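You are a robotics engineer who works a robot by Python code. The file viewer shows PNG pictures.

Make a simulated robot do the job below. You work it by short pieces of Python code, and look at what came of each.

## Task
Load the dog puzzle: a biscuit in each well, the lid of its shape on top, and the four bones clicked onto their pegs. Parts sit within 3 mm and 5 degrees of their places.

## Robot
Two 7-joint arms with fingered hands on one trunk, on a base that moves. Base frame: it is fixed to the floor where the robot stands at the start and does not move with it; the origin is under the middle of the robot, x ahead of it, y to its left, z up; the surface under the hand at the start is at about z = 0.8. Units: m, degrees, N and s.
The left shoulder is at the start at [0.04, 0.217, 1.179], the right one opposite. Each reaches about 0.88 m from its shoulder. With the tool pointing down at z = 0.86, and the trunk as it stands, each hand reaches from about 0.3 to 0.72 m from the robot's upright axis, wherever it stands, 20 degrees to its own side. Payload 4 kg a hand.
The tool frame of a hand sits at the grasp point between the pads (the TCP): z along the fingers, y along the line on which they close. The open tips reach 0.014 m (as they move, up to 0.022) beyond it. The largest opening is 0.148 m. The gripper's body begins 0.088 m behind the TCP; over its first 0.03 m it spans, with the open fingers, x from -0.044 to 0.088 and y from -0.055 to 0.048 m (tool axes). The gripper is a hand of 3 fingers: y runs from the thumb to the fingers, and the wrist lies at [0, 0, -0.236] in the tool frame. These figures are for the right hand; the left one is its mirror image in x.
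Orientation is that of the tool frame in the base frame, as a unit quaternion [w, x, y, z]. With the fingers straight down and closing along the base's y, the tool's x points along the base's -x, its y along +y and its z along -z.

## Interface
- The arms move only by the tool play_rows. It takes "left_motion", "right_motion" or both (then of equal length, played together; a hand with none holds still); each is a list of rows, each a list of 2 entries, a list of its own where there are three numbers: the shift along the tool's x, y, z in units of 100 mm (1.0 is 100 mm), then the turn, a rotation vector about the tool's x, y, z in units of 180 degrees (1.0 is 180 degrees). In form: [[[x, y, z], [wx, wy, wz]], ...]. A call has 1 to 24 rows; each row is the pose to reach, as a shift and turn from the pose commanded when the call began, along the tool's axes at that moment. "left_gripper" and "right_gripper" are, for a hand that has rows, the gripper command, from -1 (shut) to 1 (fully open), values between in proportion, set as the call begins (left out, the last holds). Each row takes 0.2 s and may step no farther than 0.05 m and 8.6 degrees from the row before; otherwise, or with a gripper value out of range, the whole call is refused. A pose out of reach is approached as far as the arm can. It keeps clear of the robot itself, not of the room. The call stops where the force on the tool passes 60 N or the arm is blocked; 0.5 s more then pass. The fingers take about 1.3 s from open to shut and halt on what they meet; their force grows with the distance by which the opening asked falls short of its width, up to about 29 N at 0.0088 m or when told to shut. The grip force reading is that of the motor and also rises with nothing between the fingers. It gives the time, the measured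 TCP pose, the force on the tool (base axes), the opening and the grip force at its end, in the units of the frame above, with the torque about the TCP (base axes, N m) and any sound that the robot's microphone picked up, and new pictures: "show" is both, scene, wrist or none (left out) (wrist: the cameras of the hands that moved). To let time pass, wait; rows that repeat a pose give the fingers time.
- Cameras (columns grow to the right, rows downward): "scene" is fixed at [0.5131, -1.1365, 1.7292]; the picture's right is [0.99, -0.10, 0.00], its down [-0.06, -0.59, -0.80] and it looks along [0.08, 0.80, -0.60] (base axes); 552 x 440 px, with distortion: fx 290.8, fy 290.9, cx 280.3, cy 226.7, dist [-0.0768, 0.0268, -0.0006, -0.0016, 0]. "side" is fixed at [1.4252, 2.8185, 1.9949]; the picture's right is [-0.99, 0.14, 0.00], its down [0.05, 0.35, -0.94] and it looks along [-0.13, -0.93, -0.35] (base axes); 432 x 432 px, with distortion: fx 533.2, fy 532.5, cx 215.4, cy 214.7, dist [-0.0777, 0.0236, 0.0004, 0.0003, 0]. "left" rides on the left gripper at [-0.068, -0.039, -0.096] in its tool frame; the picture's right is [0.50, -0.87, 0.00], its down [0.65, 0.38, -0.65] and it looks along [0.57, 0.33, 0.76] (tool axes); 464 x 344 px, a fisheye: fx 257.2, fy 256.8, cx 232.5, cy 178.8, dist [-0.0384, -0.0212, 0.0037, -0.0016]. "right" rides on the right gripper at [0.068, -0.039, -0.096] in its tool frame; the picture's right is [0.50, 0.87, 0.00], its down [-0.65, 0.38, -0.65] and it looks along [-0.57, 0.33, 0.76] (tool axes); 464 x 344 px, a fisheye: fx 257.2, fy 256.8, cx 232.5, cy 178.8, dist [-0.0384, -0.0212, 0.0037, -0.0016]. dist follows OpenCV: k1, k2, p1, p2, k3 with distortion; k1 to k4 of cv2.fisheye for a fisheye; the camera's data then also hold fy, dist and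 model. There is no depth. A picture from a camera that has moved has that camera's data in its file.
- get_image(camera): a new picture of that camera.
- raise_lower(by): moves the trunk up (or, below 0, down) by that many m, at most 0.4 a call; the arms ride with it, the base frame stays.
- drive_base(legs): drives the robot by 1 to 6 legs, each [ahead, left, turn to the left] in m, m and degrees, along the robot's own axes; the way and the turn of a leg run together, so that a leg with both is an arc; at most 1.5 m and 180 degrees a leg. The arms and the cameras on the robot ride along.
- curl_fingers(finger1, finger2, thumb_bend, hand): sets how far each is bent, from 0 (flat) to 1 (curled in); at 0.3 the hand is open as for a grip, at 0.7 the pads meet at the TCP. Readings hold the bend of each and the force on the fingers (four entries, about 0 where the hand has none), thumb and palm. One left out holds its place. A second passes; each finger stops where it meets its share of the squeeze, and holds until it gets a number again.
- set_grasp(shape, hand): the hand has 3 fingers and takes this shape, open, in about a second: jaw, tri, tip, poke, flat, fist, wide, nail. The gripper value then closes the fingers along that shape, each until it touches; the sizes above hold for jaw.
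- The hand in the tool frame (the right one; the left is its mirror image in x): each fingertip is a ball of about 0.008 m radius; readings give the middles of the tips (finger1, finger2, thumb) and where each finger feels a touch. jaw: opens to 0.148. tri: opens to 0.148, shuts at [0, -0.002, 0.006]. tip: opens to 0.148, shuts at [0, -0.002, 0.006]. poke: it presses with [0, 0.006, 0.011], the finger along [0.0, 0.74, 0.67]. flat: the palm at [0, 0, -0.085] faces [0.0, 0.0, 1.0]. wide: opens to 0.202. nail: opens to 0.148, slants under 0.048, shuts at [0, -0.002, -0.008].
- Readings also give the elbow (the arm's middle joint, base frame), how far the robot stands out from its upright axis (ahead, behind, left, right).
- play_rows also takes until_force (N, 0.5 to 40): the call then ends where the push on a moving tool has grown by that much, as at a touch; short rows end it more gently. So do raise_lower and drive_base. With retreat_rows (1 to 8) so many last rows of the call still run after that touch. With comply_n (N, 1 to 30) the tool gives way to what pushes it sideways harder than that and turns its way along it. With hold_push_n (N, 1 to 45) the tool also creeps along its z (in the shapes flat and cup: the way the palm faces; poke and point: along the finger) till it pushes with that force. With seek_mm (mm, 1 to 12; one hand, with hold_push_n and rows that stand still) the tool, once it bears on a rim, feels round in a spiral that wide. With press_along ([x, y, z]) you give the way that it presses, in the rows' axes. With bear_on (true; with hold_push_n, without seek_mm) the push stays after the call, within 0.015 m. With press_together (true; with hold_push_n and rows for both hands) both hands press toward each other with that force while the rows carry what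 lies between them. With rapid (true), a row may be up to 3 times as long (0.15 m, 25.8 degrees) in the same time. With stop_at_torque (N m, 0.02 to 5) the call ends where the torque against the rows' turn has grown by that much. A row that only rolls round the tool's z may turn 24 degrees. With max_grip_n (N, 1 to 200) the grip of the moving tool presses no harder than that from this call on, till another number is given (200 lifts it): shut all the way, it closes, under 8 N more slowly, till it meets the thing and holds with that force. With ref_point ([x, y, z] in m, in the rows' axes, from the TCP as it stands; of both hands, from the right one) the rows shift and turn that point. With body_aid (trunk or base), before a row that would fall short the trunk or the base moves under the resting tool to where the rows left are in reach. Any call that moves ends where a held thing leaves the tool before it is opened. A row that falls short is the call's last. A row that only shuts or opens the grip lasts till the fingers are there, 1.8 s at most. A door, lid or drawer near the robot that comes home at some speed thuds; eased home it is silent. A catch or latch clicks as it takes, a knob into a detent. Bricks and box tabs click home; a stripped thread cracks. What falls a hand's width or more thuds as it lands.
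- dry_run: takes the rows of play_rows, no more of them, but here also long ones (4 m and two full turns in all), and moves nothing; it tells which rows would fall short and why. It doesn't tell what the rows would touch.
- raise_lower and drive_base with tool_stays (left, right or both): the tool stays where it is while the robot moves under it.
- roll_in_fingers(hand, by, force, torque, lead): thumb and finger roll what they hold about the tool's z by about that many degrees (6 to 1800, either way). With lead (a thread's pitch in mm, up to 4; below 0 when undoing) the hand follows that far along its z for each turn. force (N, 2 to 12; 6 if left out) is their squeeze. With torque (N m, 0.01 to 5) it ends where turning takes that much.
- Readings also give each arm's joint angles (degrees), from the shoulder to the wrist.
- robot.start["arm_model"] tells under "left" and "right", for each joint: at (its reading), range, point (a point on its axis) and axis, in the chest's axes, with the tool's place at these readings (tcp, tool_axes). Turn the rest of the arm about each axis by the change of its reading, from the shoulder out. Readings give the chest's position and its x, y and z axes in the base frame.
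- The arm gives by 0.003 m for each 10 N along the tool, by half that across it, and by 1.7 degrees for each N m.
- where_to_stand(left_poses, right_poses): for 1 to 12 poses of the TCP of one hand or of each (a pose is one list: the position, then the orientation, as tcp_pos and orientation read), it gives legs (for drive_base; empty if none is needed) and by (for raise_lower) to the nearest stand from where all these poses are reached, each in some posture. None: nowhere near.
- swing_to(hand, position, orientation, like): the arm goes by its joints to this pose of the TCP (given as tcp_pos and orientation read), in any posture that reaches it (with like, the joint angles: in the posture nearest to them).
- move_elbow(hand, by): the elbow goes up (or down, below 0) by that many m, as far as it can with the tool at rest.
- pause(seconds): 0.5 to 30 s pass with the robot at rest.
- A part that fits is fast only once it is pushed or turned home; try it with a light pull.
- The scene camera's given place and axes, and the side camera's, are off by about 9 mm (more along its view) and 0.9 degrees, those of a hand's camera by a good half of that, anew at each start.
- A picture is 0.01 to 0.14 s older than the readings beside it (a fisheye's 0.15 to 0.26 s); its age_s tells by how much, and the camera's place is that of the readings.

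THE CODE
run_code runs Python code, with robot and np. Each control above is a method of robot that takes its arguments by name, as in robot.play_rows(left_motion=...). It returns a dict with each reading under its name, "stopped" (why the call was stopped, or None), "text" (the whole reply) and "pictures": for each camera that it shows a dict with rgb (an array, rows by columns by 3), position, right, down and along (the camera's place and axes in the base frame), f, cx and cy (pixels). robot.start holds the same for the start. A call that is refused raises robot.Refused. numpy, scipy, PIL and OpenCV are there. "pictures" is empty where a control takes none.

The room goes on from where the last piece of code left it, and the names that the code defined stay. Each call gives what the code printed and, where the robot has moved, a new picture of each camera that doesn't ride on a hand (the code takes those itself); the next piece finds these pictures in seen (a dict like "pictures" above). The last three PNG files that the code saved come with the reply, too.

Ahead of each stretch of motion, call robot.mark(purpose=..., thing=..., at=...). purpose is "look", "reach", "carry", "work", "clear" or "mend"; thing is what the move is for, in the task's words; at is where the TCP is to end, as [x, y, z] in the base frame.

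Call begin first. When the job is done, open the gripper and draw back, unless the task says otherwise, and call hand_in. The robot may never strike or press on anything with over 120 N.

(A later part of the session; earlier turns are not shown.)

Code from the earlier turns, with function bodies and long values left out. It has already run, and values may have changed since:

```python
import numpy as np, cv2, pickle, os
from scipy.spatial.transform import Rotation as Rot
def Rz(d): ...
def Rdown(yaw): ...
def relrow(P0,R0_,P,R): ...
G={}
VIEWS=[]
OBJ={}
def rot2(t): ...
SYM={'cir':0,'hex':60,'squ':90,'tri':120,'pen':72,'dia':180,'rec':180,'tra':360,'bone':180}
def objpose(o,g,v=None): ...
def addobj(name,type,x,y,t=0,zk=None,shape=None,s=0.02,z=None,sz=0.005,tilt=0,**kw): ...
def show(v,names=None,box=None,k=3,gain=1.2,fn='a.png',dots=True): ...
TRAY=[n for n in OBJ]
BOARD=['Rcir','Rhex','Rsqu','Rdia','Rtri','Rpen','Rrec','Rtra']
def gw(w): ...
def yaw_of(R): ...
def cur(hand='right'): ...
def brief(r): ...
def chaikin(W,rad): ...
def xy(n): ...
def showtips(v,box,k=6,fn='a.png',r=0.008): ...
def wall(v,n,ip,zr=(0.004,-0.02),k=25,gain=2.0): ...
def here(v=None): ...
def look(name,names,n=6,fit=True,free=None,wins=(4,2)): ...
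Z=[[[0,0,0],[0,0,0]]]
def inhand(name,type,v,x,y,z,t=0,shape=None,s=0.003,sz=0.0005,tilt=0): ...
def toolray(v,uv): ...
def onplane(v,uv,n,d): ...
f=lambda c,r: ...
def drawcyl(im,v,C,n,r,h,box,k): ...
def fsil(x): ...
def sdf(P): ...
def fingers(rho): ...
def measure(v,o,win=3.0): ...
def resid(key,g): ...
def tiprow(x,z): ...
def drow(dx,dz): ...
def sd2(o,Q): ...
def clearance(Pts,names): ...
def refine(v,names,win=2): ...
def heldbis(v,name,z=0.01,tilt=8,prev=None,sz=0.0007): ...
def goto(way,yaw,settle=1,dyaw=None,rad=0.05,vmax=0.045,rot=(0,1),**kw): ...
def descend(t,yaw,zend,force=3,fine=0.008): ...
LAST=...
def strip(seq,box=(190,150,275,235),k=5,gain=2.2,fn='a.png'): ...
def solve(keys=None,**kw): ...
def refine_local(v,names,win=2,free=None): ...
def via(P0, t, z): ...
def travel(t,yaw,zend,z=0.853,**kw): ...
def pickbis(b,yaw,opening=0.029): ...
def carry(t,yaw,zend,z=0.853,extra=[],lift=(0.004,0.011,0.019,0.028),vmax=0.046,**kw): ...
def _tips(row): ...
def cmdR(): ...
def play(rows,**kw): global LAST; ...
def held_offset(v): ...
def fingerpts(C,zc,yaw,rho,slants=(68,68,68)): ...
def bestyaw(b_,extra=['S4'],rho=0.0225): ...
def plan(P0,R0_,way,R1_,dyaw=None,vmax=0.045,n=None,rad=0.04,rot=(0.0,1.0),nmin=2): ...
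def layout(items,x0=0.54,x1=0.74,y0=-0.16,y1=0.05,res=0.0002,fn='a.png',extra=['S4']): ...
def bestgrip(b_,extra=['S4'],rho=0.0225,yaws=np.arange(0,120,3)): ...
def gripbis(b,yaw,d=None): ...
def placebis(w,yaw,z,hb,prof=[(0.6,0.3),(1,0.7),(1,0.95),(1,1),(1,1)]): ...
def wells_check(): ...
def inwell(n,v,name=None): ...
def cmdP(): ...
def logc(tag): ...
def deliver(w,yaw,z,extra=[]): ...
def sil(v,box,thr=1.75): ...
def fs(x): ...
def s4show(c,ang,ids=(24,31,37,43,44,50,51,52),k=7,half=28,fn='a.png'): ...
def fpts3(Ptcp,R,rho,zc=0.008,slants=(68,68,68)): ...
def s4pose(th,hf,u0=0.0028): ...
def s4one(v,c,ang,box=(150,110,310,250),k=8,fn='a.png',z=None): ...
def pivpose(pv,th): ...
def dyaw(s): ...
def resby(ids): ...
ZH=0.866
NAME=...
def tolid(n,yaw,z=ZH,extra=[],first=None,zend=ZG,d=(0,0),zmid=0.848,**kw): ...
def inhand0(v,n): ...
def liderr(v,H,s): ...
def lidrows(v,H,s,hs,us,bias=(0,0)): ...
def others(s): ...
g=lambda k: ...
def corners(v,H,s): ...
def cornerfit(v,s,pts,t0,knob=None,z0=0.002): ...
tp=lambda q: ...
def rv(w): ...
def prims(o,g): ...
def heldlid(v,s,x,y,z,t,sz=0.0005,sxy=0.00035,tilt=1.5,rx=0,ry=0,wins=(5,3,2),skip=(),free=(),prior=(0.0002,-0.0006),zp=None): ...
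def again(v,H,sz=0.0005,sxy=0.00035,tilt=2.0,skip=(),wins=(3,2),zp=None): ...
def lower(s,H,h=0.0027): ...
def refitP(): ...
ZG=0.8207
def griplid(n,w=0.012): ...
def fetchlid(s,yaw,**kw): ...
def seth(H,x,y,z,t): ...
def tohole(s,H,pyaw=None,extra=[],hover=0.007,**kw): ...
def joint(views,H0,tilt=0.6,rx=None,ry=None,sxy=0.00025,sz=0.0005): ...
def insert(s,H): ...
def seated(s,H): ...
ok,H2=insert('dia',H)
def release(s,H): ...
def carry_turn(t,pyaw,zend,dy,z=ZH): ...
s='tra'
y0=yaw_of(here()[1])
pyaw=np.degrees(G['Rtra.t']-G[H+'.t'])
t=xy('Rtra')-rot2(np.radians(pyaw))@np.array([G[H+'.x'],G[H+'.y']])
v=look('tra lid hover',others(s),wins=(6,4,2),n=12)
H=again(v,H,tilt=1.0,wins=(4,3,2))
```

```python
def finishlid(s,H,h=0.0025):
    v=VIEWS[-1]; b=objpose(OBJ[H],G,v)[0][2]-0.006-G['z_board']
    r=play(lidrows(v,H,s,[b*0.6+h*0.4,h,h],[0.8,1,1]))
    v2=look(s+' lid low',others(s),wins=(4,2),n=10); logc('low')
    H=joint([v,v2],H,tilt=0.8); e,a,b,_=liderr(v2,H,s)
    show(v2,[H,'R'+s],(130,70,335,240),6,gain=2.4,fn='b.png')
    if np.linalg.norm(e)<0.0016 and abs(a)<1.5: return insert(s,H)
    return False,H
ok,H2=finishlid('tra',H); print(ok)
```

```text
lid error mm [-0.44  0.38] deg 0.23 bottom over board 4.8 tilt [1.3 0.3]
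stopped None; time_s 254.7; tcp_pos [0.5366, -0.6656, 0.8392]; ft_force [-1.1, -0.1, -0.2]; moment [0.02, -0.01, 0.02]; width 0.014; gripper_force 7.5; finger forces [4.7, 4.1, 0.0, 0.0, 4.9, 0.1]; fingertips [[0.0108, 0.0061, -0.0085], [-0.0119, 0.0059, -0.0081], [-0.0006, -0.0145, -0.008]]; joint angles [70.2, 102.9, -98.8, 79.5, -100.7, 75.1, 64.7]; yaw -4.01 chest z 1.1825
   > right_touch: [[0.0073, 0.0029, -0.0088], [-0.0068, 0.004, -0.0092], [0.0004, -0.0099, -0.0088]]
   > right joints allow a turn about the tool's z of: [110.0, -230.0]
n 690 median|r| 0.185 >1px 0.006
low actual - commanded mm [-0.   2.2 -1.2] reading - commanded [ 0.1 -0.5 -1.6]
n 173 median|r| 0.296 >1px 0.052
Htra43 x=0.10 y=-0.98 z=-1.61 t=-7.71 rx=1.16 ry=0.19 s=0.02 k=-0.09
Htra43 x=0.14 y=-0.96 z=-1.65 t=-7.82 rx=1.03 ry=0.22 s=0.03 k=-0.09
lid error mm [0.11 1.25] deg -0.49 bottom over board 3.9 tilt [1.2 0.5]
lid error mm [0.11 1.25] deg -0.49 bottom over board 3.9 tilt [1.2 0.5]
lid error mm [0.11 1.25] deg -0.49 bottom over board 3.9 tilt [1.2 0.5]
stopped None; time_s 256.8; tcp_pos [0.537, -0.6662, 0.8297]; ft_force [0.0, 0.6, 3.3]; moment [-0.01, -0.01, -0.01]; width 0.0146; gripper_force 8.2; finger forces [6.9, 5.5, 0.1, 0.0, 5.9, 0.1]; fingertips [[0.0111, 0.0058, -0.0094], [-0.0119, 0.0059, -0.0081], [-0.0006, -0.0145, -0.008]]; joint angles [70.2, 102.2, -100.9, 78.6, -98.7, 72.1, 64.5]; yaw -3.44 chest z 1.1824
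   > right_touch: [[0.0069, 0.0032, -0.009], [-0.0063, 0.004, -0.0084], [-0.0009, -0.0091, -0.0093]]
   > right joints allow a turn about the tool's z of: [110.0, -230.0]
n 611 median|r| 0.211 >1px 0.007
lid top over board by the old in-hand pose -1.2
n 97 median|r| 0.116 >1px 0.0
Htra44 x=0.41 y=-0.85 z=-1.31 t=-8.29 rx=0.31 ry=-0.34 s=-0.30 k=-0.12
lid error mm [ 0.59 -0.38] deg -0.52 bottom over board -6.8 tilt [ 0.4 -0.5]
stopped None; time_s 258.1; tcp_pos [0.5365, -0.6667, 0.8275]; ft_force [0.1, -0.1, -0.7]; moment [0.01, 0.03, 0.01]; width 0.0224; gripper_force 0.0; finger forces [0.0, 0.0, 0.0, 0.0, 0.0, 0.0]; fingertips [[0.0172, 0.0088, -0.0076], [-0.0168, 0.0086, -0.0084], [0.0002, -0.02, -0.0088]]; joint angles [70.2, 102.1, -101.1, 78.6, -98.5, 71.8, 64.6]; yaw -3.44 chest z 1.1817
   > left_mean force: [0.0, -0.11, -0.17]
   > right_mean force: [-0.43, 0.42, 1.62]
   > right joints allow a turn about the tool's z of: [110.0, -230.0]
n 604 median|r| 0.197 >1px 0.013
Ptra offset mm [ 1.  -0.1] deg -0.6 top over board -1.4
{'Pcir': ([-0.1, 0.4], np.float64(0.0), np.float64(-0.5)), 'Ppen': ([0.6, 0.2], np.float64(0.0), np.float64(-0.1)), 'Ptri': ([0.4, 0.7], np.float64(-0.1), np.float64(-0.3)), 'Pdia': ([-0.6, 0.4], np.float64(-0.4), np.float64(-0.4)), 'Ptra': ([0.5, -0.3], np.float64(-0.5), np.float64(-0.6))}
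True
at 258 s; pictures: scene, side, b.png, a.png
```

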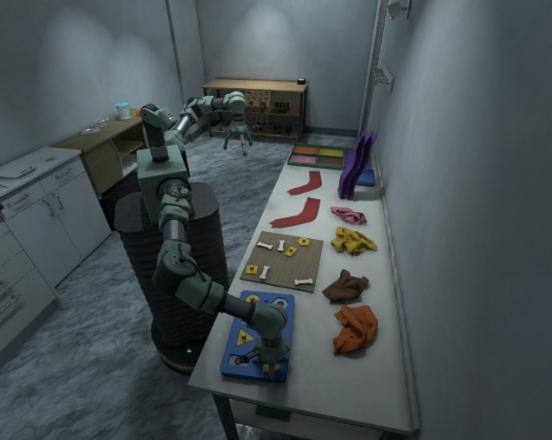

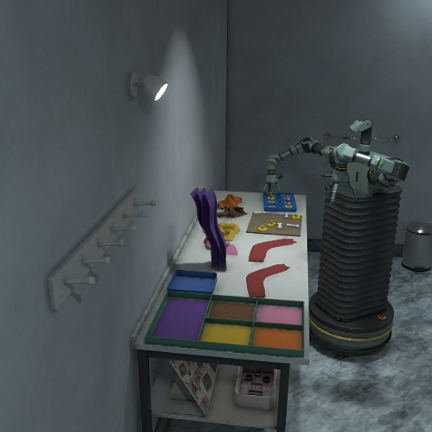

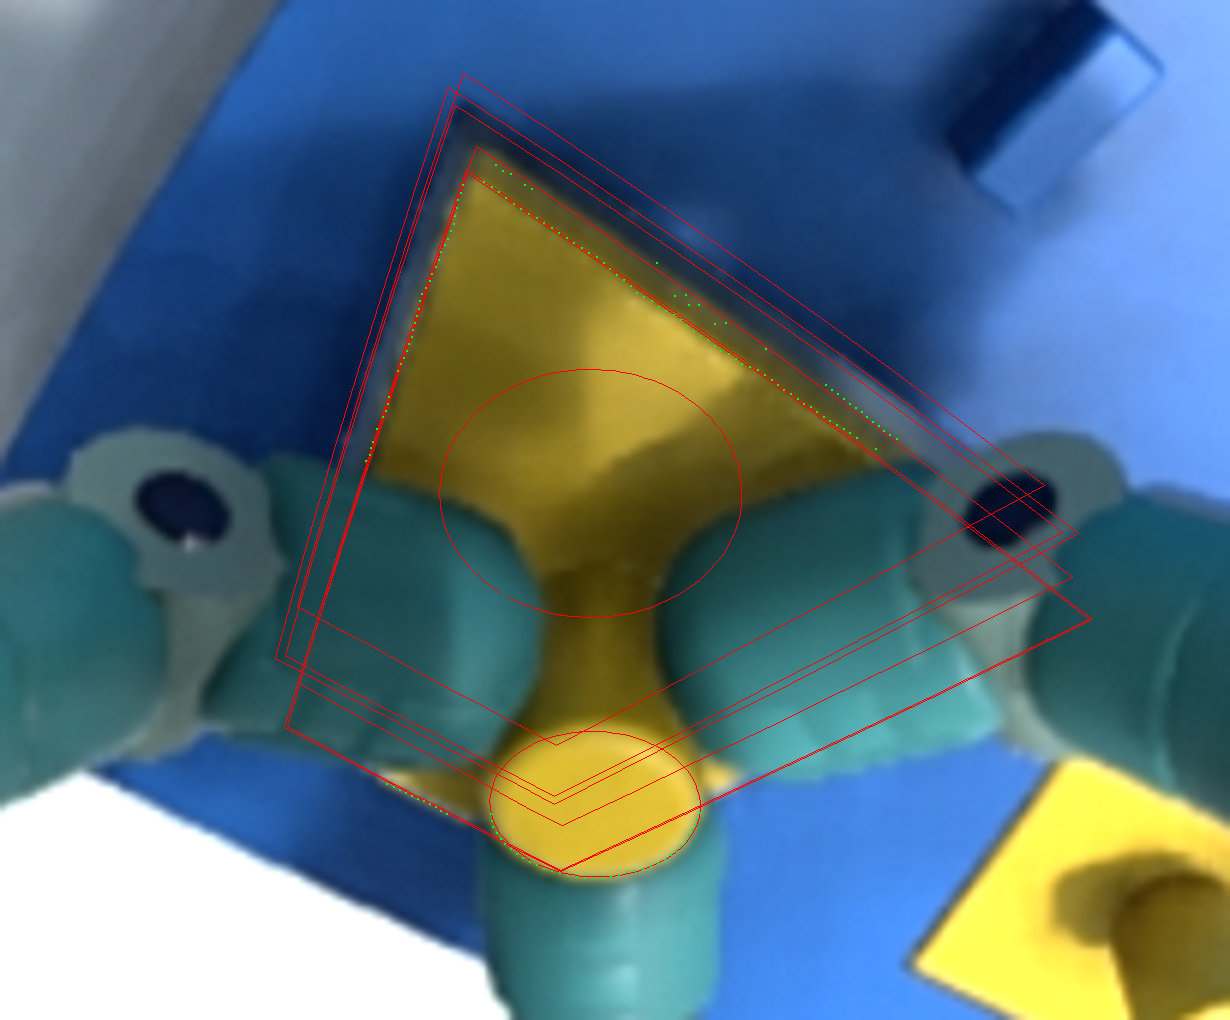

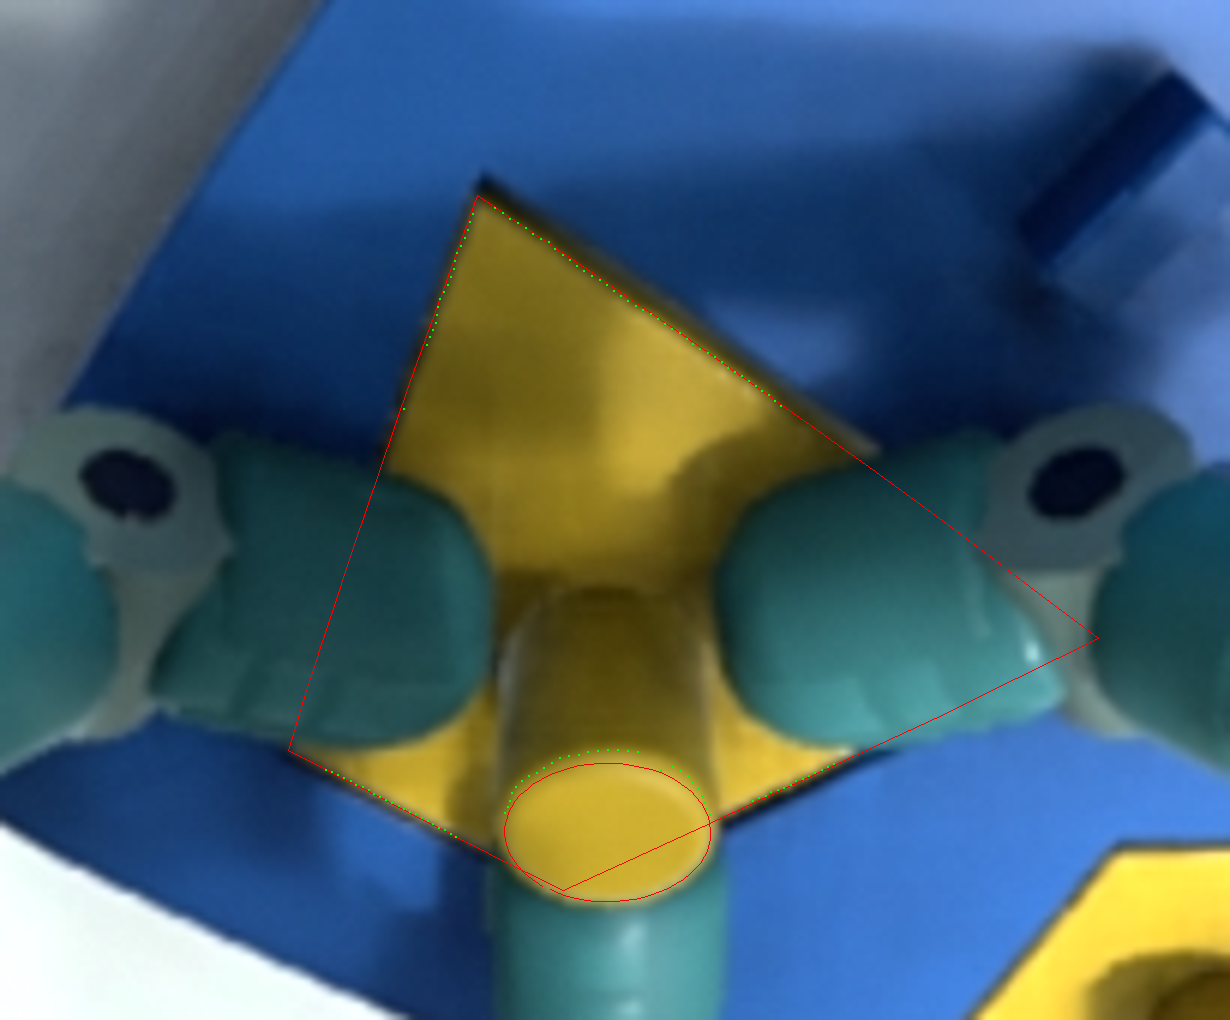

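```python
def fetchlid(s,yaw,**kw):
    n='L'+s; r=tolid(n,yaw,zend=ZG,right_gripper=gw(0.029),**kw)
    if r['stopped']: return None
    v=look(n+' at',TRAY,wins=(6,4,2)); refine_local(v,TRAY); print(here()[0],xy(n),np.degrees(G[n+'.t']).round(1))
    if np.linalg.norm(here()[0][:2]-xy(n))>0.004: print('far off'); return None
    v=griplid(n); q,t0=inhand0(v,n)
    if min(np.array(LAST['right_finger forces'])[[0,1,4]])<2: print('weak grip'); return None
    H=heldlid(v,s,0.0002,-0.0008,q[2]+0.0018,t0,sz=0.0004,tilt=0.6,wins=(4,2),skip=('lnear',))
    t1=np.degrees(G[H+'.t']); show(v,[H],(130,70,335,240),6,gain=2.2,fn='c.png')
    seth(H,0.0002,-0.0008,q[2]+0.0018,t0+np.clip(t1-t0,-3,3)*0.7); return H
def tohole(s,H,pyaw=None,extra=[],hover=0.0065,**kw):
    y0=yaw_of(here()[1]); g=lambda k:G[H+'.'+k]
    m=SYM[s]; want=y0+dyaw(s) if pyaw is None else pyaw
    pyaw=want+(np.degrees(G['R'+s+'.t']-g('t'))-want+m/2)%m-m/2
    t=xy('R'+s)-rot2(np.radians(pyaw))@np.array([g('x'),g('y')]); print('place yaw',round(pyaw,1))
    robot.mark(purpose='carry',thing=NAME['L'+s],at=[float(t[0]),float(t[1]),0.828])
    r=carry(t,pyaw,G['z_board']+hover+0.006-g('z'),z=kw.pop('z',ZH),extra=extra,dyaw=pyaw-y0,**kw)
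    if r['stopped']: return None
    v=look(s+' lid hover',others(s),wins=(6,4,2),n=12); logc('hover')
    H=again(v,H,tilt=0.8,wins=(5,3,2)); liderr(v,H,s)
    show(v,[H,'R'+s],(130,70,335,240),6,gain=2.2,fn='a.png'); return H
H=fetchlid('rec',62); print(H)
if H: H=tohole('rec',H,vmax=0.048)
```

```text
ends [[-3.0, -14.0, 866.0], [-0.0, -0.0, 855.0], [-0.0, -0.0, 848.0], [-0.0, -0.0, 840.0], [-0.0, -0.0, 830.0], [-0.0, -0.0, 823.0], [-0.0, -0.0, 821.0], [-0.0, -0.0, 821.0]] starts [[0.0, 0.0, 832.0], [0.0, 0.0, 841.0], [0.0, 0.0, 847.0], [2.0, 9.0, 864.0], [10.0, 41.0, 866.0], [20.0, 85.0, 866.0]] 23
stopped None; time_s 263.7; tcp_pos [0.6626, -0.1241, 0.8207]; ft_force [-0.4, -0.3, 0.8]; moment [-0.01, -0.02, -0.02]; width 0.0282; gripper_force 0.1; finger forces [0.0, 0.1, 0.1, 0.0, 0.0, 0.0]; fingertips [[0.0204, 0.0112, -0.0081], [-0.0198, 0.0114, -0.008], [-0.0002, -0.021, -0.0082]]; joint angles [71.9, 44.5, -86.0, 100.5, -135.6, 101.4, 70.3]; yaw 62.42 chest z 1.1815
   > right joints allow a turn about the tool's z of: [120.0, -260.0]
n 434 median|r| 0.206 >1px 0.044
[ 0.66231834 -0.12231656  0.82041938] [ 0.66203173 -0.12204967] -128.5
correction mm [-0.9  0.4  0.3]
stopped None; time_s 265.3; tcp_pos [0.6623, -0.1243, 0.8205]; ft_force [0.6, 0.3, -0.2]; moment [-0.01, -0.02, 0.0]; width 0.015; gripper_force 11.4; finger forces [9.2, 9.4, 0.1, 0.0, 8.8, 0.0]; fingertips [[0.0128, 0.0069, -0.0092], [-0.0123, 0.0074, -0.0099], [0.0001, -0.0138, -0.0096]]; joint angles [71.9, 44.5, -86.0, 100.5, -135.7, 101.3, 70.4]; yaw 62.42 chest z 1.1815
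   > left_mean force: [-0.02, 0.12, -0.06]
   > right_mean force: [-0.02, -0.01, 0.11]
   > right_touch: [[0.0069, 0.0036, -0.0077], [-0.0074, 0.0038, -0.0082], [0.0, -0.0078, -0.008]]
   > right joints allow a turn about the tool's z of: [120.0, -260.0]
n 313 median|r| 0.164 >1px 0.019
[ 0.66177184 -0.12232191  0.81976242]
n 141 median|r| 0.118 >1px 0.007
Hrec45 x=-0.10 y=-0.73 z=-1.02 t=-190.15 rx=-0.05 ry=-0.08 s=-0.16 k=-0.16
Hrec45
place yaw -1.0
stopped None; time_s 270.7; tcp_pos [0.4303, -0.6441, 0.8418]; ft_force [0.2, -0.7, -0.5]; moment [-0.01, -0.05, 0.04]; width 0.0147; gripper_force 8.9; finger forces [5.5, 6.4, 0.0, 0.1, 5.2, 0.0]; fingertips [[0.0112, 0.0073, -0.0099], [-0.0123, 0.0074, -0.0099], [0.0001, -0.0138, -0.0096]]; joint angles [69.9, 118.6, -104.0, 100.5, -104.2, 67.2, 70.3]; yaw -1.26 chest z 1.1824
   > right_touch: [[0.0074, 0.0049, -0.0101], [-0.0072, 0.0033, -0.0087], [0.0009, -0.0079, -0.0098]]
   > right joints allow a turn about the tool's z of: [140.0, -240.0]
n 564 median|r| 0.165 >1px 0.004
hover actual - commanded mm [ 1.2  0.5 -0.8] reading - commanded [-0.4 -0.5 -0.4]
n 214 median|r| 0.271 >1px 0.192
Hrec46 x=-0.21 y=-0.95 z=-1.38 t=-190.95 rx=-0.95 ry=-0.00 s=-0.11 k=-0.15
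lid error mm [ 0.88 -0.86] deg -0.66 bottom over board 6.0 tilt [-1.2  0.2]
at 271 s; pictures: scene, side, c.png, a.png
```

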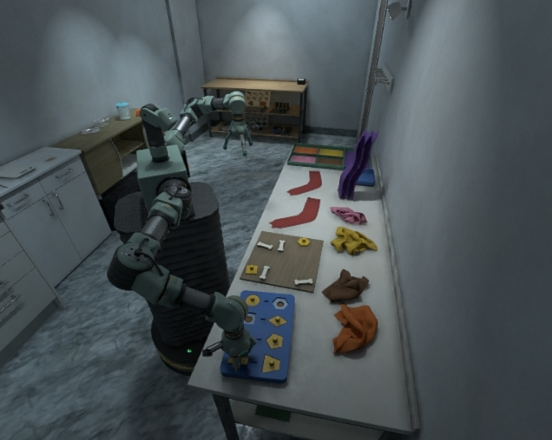

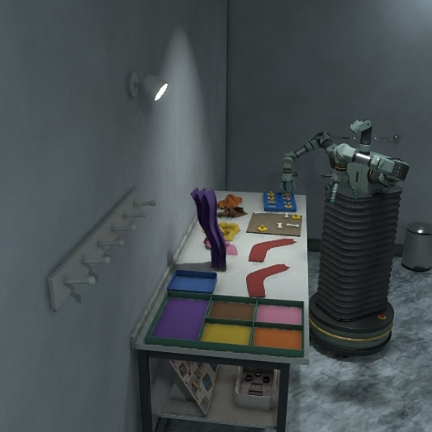

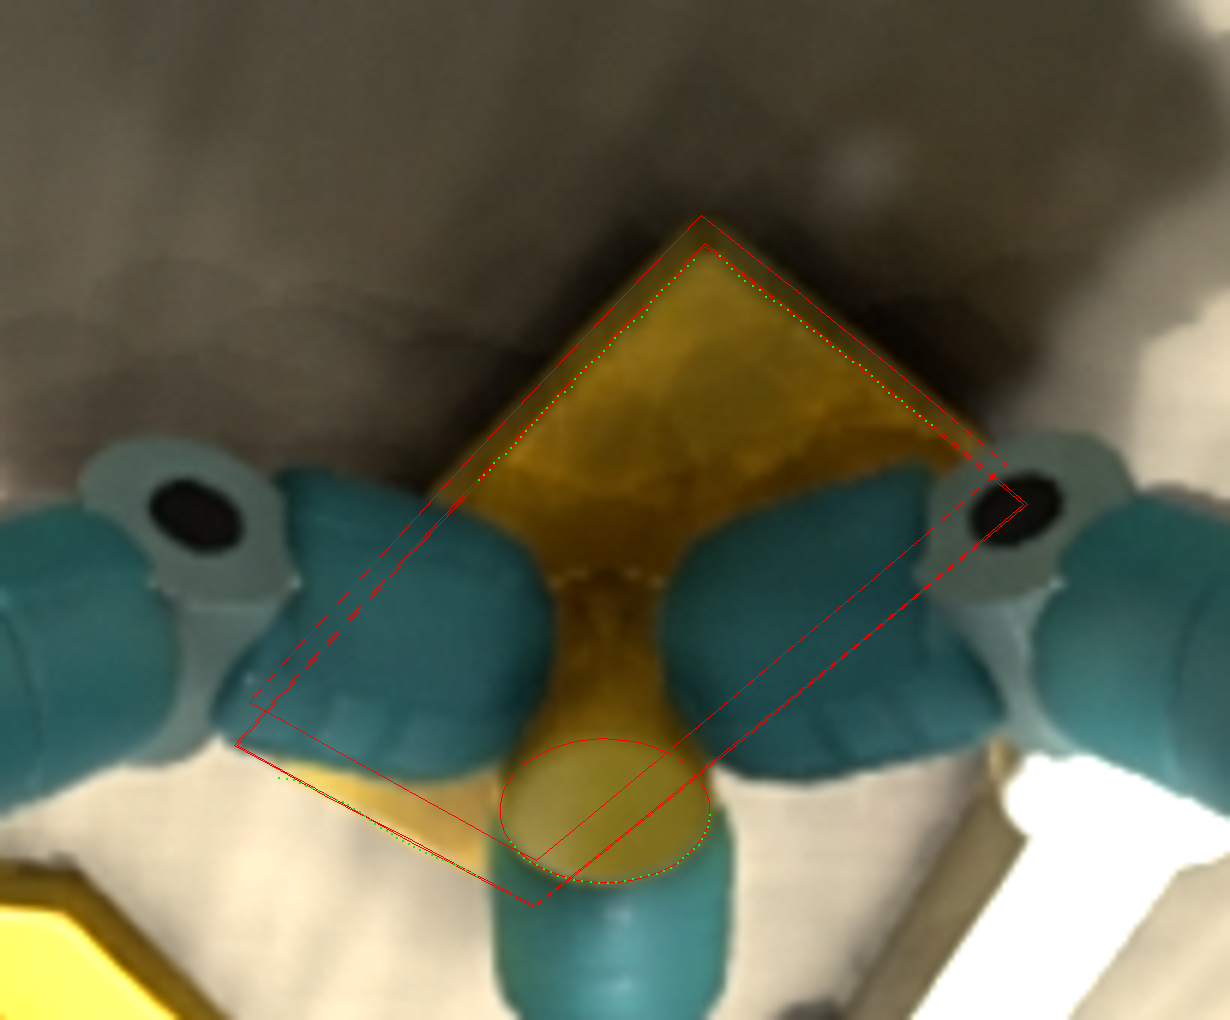

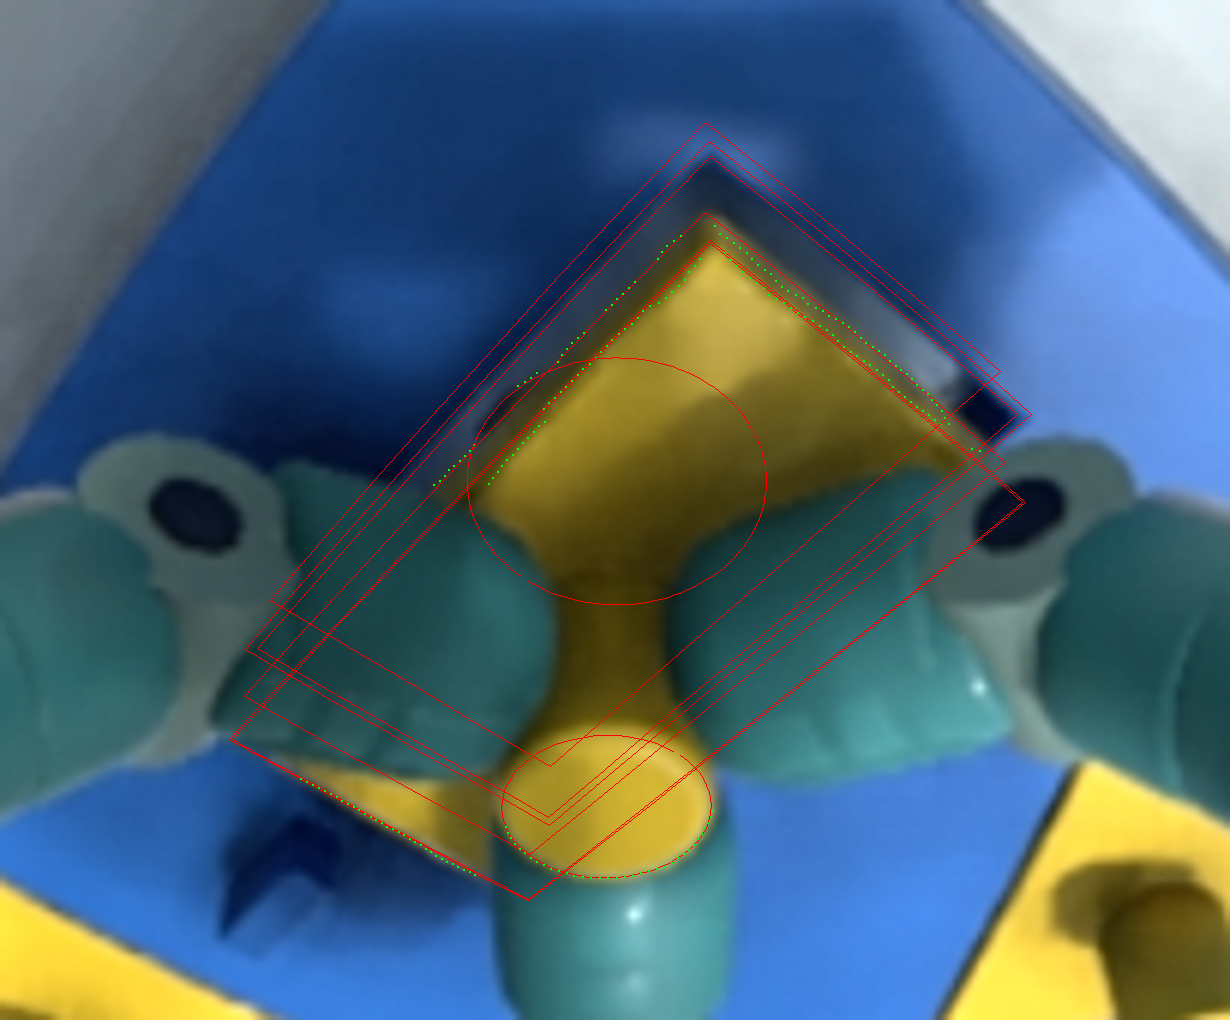

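```python
ok,H2=finishlid('rec',H); print(ok)
```

```text
lid error mm [ 0.88 -0.86] deg -0.66 bottom over board 6.0 tilt [-1.2  0.2]
stopped None; time_s 271.5; tcp_pos [0.4301, -0.6423, 0.8395]; ft_force [-1.3, 0.5, 1.0]; moment [0.02, 0.02, 0.0]; width 0.0147; gripper_force 8.8; finger forces [5.5, 6.2, 0.1, 0.1, 5.6, 0.0]; fingertips [[0.0121, 0.007, -0.0103], [-0.0123, 0.0074, -0.0099], [0.0001, -0.0138, -0.0096]]; joint angles [70.1, 118.5, -104.6, 100.7, -104.1, 66.5, 70.1]; yaw -0.69 chest z 1.1824
   > right_touch: [[0.0078, 0.0038, -0.0102], [-0.0069, 0.0039, -0.0098], [0.0001, -0.0074, -0.0099]]
   > right joints allow a turn about the tool's z of: [140.0, -240.0]
n 524 median|r| 0.174 >1px 0.006
low actual - commanded mm [1.5 0.6 0.7] reading - commanded [0.1 0.2 0.4]
n 215 median|r| 0.252 >1px 0.177
Hrec47 x=-0.06 y=-0.85 z=-1.56 t=-190.99 rx=-0.95 ry=0.09 s=-0.02 k=-0.14
Hrec47 x=-0.11 y=-0.72 z=-1.47 t=-190.20 rx=-0.28 ry=-0.31 s=-0.13 k=-0.13
lid error mm [0.66 0.74] deg 0.62 bottom over board 4.2 tilt [-0.2 -0.4]
lid error mm [0.66 0.74] deg 0.62 bottom over board 4.2 tilt [-0.2 -0.4]
lid error mm [0.66 0.74] deg 0.62 bottom over board 4.2 tilt [-0.2 -0.4]
stopped stopped in row 9 (right hand): the force on the tool changed by as much as was asked; the commanded pose now lies on the row's line, as far along as the tool got; time_s 273.8; tcp_pos [0.4302, -0.6426, 0.83]; ft_force [-0.7, 0.2, 2.4]; moment [0.03, 0.01, -0.02]; width 0.0152; gripper_force 10.3; finger forces [6.3, 7.0, 0.1, 0.0, 5.9, 0.0]; fingertips [[0.0107, 0.0075, -0.0108], [-0.0123, 0.0074, -0.0099], [0.0001, -0.0138, -0.0096]]; joint angles [70.5, 117.7, -106.5, 99.8, -103.7, 64.8, 71.0]; yaw -1.03 chest z 1.1824
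   > right_touch: [[0.0075, 0.0045, -0.0101], [-0.0066, 0.0041, -0.0089], [0.0002, -0.0083, -0.0096]]
   > right joints allow a turn about the tool's z of: [140.0, -240.0]
   > stopped in row 9 (right hand): the force on the tool changed by as much as was asked; the commanded pose now lies on the row's line, as far along as the tool got
n 566 median|r| 0.172 >1px 0.009
lid top over board by the old in-hand pose -0.5
n 129 median|r| 0.123 >1px 0.047
Hrec48 x=-0.00 y=-0.44 z=-0.89 t=-190.23 rx=0.57 ry=-0.87 s=-0.48 k=-0.15
lid error mm [-0.61  0.59] deg 0.12 bottom over board -5.9 tilt [ 0.4 -0.8]
stopped None; time_s 275.1; tcp_pos [0.4293, -0.6435, 0.8293]; ft_force [0.5, 0.5, 0.6]; moment [0.0, 0.02, 0.0]; width 0.023; gripper_force 0.1; finger forces [0.0, 0.1, 0.0, 0.1, 0.0, 0.0]; fingertips [[0.0167, 0.0105, -0.0076], [-0.017, 0.0083, -0.0092], [-0.0003, -0.0191, -0.0078]]; joint angles [70.5, 117.7, -106.6, 100.0, -103.8, 64.7, 71.1]; yaw -1.03 chest z 1.1824
   > left_mean force: [-0.47, -0.12, -0.15]
   > right_mean force: [-0.29, 0.1, 0.77]
   > right joints allow a turn about the tool's z of: [140.0, -240.0]
n 618 median|r| 0.201 >1px 0.005
Prec offset mm [0.3 0.9] deg -1.1 top over board -1.0
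{'Pcir': ([-0.0, 0.3], np.float64(-0.0), np.float64(-0.5)), 'Ppen': ([0.6, 0.2], np.float64(0.0), np.float64(-0.1)), 'Ptri': ([0.4, 0.8], np.float64(-0.1), np.float64(-0.3)), 'Pdia': ([-0.4, 0.4], np.float64(-0.5), np.float64(-0.3)), 'Ptra': ([0.4, -0.4], np.float64(-0.2), np.float64(-0.6)), 'Prec': ([-0.1, 0.7], np.float64(-1.1), np.float64(-0.4))}
True
at 275 s; pictures: scene, side, b.png, a.png
```

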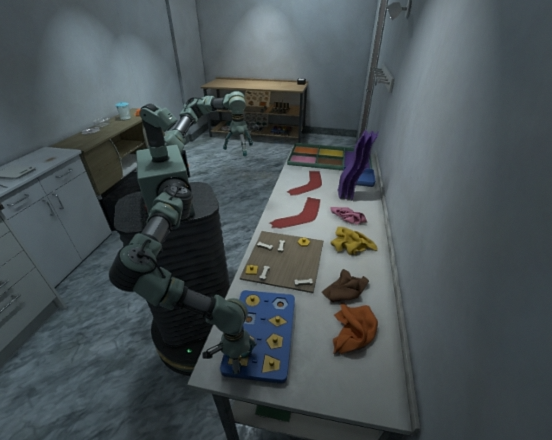

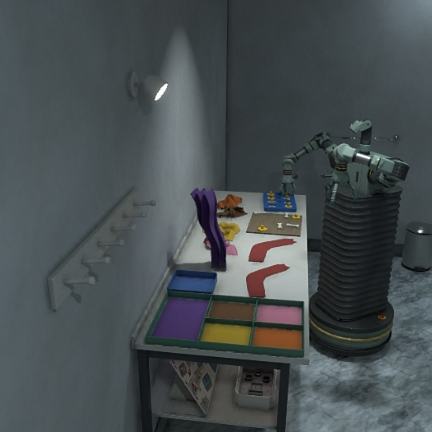

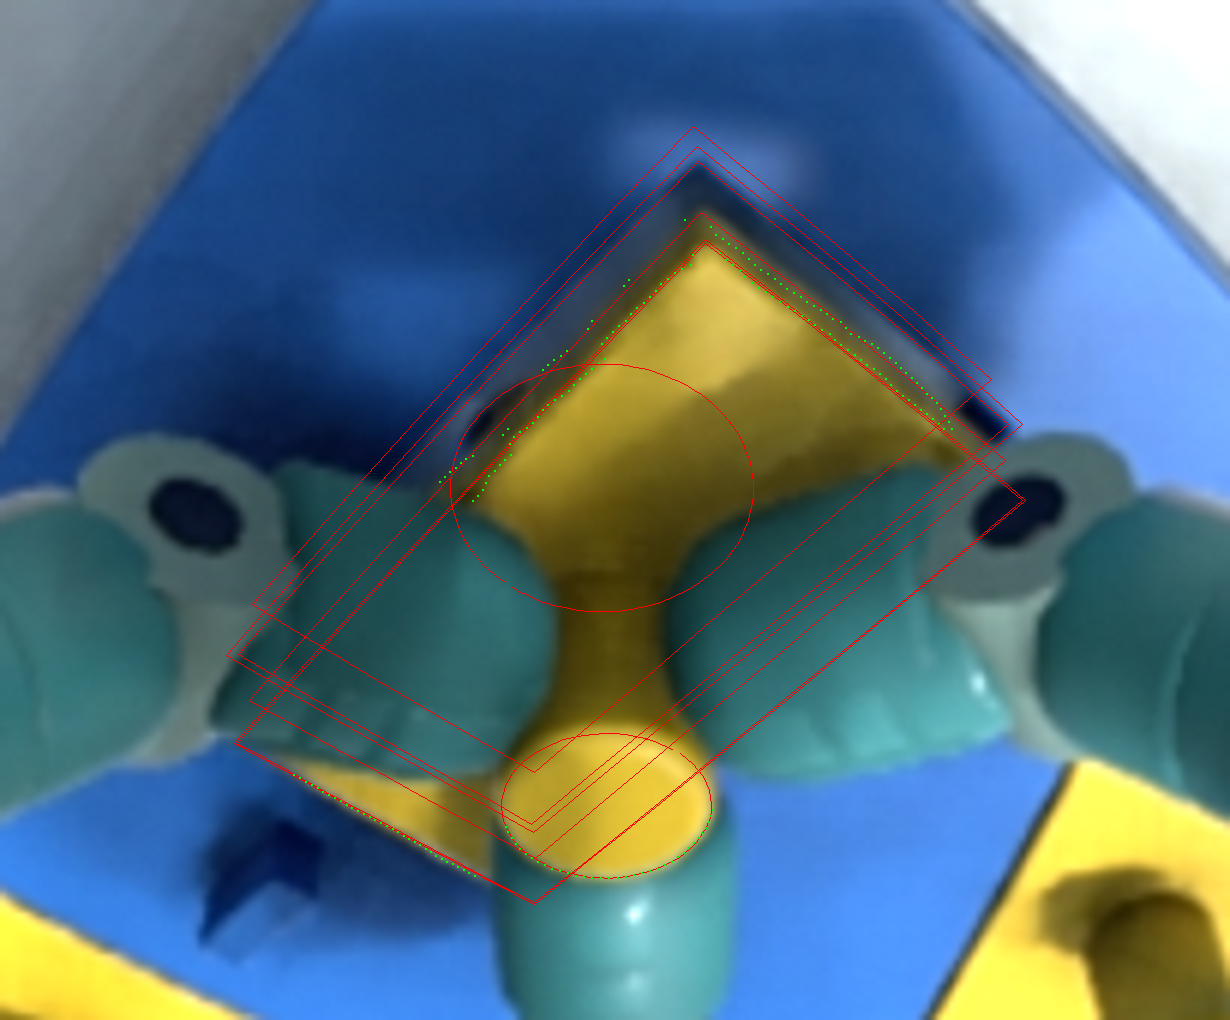

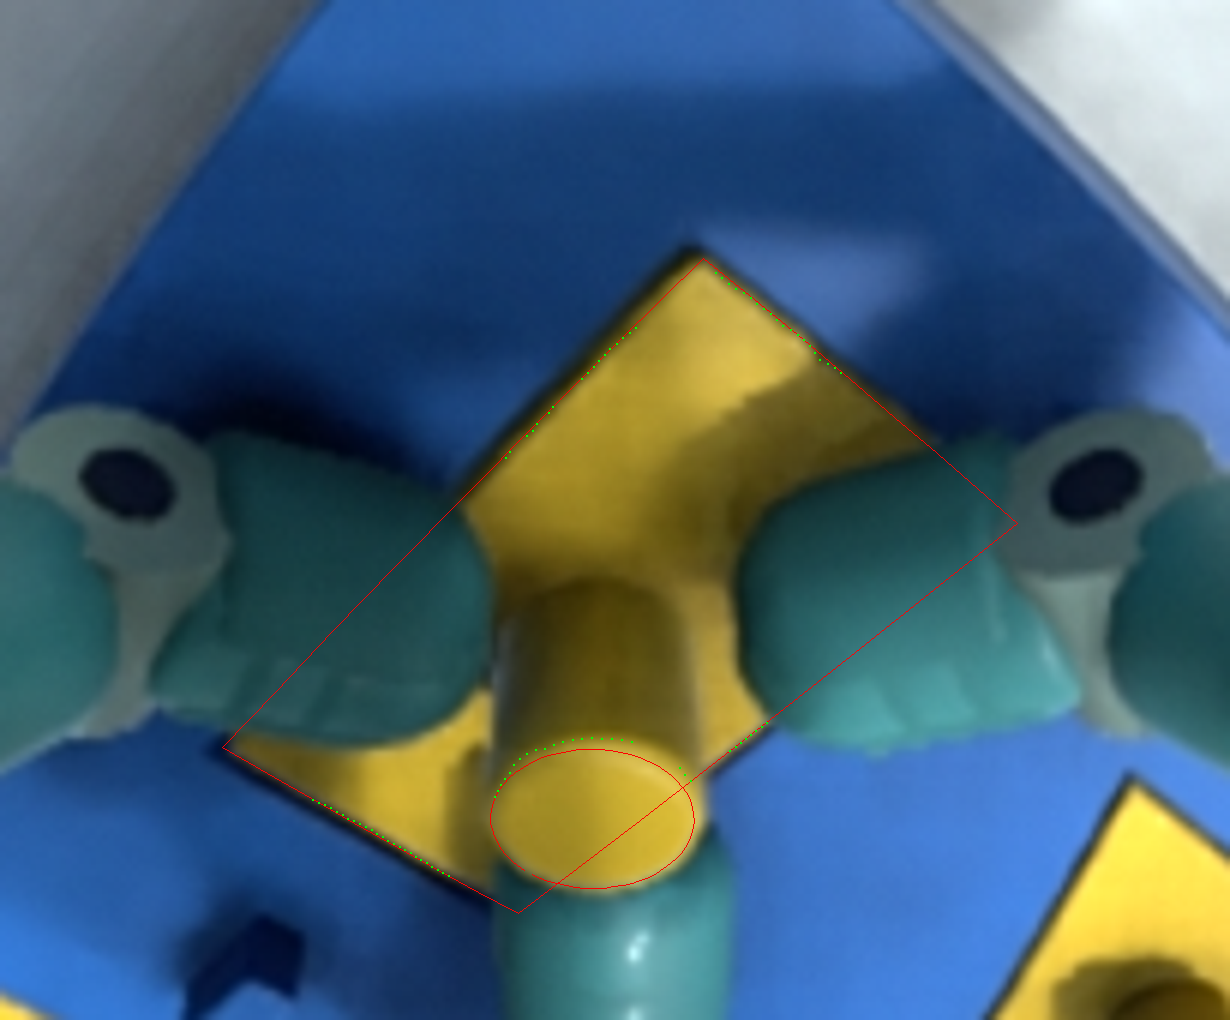

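```python
P0,Rr=here()
for z in (0.845,0.85,0.855):
    t=robot.dry_run(right_motion=[relrow(P0,Rr,[0.51,-0.4,0.866],Rdown(10)),relrow(P0,Rr,np.r_[xy('Lsqu'),z],Rdown(15))])['text']; print(z,t[:200].split('right fingertips')[0])
try: tolid('Lsqu',15,extra=[np.array([0.505,-0.40,0.866]),np.array([0.503,-0.29,0.860])],zlast=0.851,zmid=0.843,zend=ZG,test=True); print('ok')
except AssertionError as e: print(e)
```

```text
0.845 every row is in reach

0.85 right hand would fall short: row 2 (row 2: joint 4 at its end (1 is at the shoulder); short by 0.012 m and 0.0 degrees; the last pose is in reach with the trunk moved by 0.05 m; with body_aid the robo
0.855 right hand would fall short: row 2 (row 2: joint 4 at its end (1 is at the shoulder); short by 0.023 m and 1.0 degrees; the last pose is in reach with the trunk moved by 0.05 m; with body_aid the robo
ends [[8.0, -21.0, 854.0], [1.0, -2.0, 849.0], [-0.0, -0.0, 843.0], [0.0, 0.0, 836.0], [0.0, -0.0, 829.0], [0.0, 0.0, 823.0], [0.0, 0.0, 821.0], [0.0, 0.0, 821.0]] starts [[0.0, 0.0, 834.0], [0.0, 0.0, 843.0], [0.0, 0.0, 849.0], [3.0, 10.0, 865.0], [13.0, 43.0, 866.0], [27.0, 87.0, 866.0]] 20
right hand would fall short: row 14 (row 14: joint 4 at its end (1 is at the shoulder); short by 0.009 m and 0.0 degrees; another posture of the arm reaches the last pose; with body_aid the robot looks for a place from which the rows are in reach)
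right fingertips at the last pose, as now bent (base frame): [[0.459, -0.221, 0.831], [0.492, -0.213, 0.832], [0.483, -0.245, 0.831]]
at 275 s; pictures: scene, side
```

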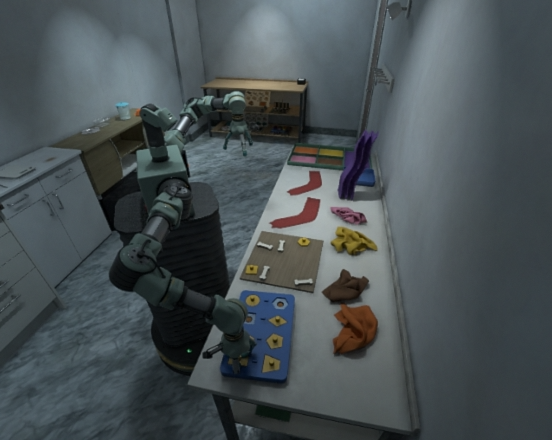

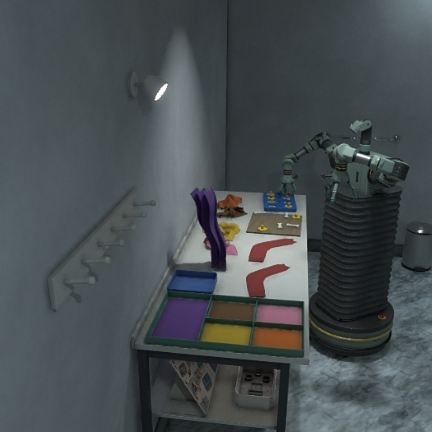

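```python
kw=dict(extra=[np.array([0.505,-0.40,0.866]),np.array([0.512,-0.275,0.852])],zlast=0.8445,zmid=0.840)
tolid('Lsqu',15,zend=ZG,test=True,**kw)
H=fetchlid('squ',15,**kw); print(H)
```

```text
ends [[12.0, -18.0, 847.0], [2.0, -3.0, 844.0], [-0.0, -0.0, 840.0], [-0.0, 0.0, 834.0], [0.0, 0.0, 827.0], [-0.0, 0.0, 823.0], [0.0, 0.0, 821.0], [0.0, 0.0, 821.0]] starts [[0.0, 0.0, 834.0], [0.0, 0.0, 843.0], [0.0, 0.0, 849.0], [3.0, 8.0, 864.0], [12.0, 38.0, 866.0], [24.0, 78.0, 866.0]] 21
ends [[12.0, -18.0, 847.0], [2.0, -3.0, 844.0], [-0.0, -0.0, 840.0], [-0.0, 0.0, 834.0], [0.0, 0.0, 827.0], [-0.0, 0.0, 823.0], [0.0, 0.0, 821.0], [0.0, 0.0, 821.0]] starts [[0.0, 0.0, 834.0], [0.0, 0.0, 843.0], [0.0, 0.0, 849.0], [3.0, 8.0, 864.0], [12.0, 38.0, 866.0], [24.0, 78.0, 866.0]] 21
stopped None; time_s 280.1; tcp_pos [0.4776, -0.2251, 0.8218]; ft_force [0.1, 0.0, -0.4]; moment [-0.01, 0.01, 0.01]; width 0.0281; gripper_force 0.0; finger forces [0.0, 0.1, 0.0, 0.0, 0.1, 0.0]; fingertips [[0.0189, 0.0099, -0.0079], [-0.0208, 0.0114, -0.0076], [-0.0006, -0.0218, -0.0076]]; joint angles [62.7, 67.5, -90.1, 142.9, -147.6, 99.7, 139.5]; yaw 14.70 chest z 1.1809
   > right joints allow a turn about the tool's z of: [60.0, -330.0]
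n 539 median|r| 0.198 >1px 0.041
[ 0.47712193 -0.22452639  0.8215238 ] [ 0.47796772 -0.22468002] -53.0
correction mm [ 0.5  0.4 -0.8]
stopped None; time_s 281.5; tcp_pos [0.4775, -0.226, 0.8218]; ft_force [0.2, -0.4, -0.8]; moment [0.03, -0.01, 0.01]; width 0.0142; gripper_force 8.4; finger forces [6.0, 6.5, 0.0, 0.0, 6.2, 0.0]; fingertips [[0.011, 0.006, -0.0096], [-0.0119, 0.0073, -0.0101], [0.0004, -0.0139, -0.0088]]; joint angles [62.6, 67.6, -90.1, 142.9, -147.6, 99.6, 139.4]; yaw 14.70 chest z 1.1809
   > left_mean force: [-0.16, 0.09, 0.04]
   > right_mean force: [0.06, 0.21, 0.04]
   > right_touch: [[0.0075, 0.0033, -0.0091], [-0.0073, 0.004, -0.0091], [-0.0008, -0.0079, -0.0099]]
   > right joints allow a turn about the tool's z of: [60.0, -330.0]
n 427 median|r| 0.15 >1px 0.026
[ 0.47673335 -0.22559409  0.82149279]
n 124 median|r| 0.121 >1px 0.008
Hsqu49 x=0.51 y=-0.33 z=-1.54 t=-65.31 rx=0.08 ry=0.43 s=0.23 k=-0.01
Hsqu49
at 282 s; pictures: scene, side, c.png
```

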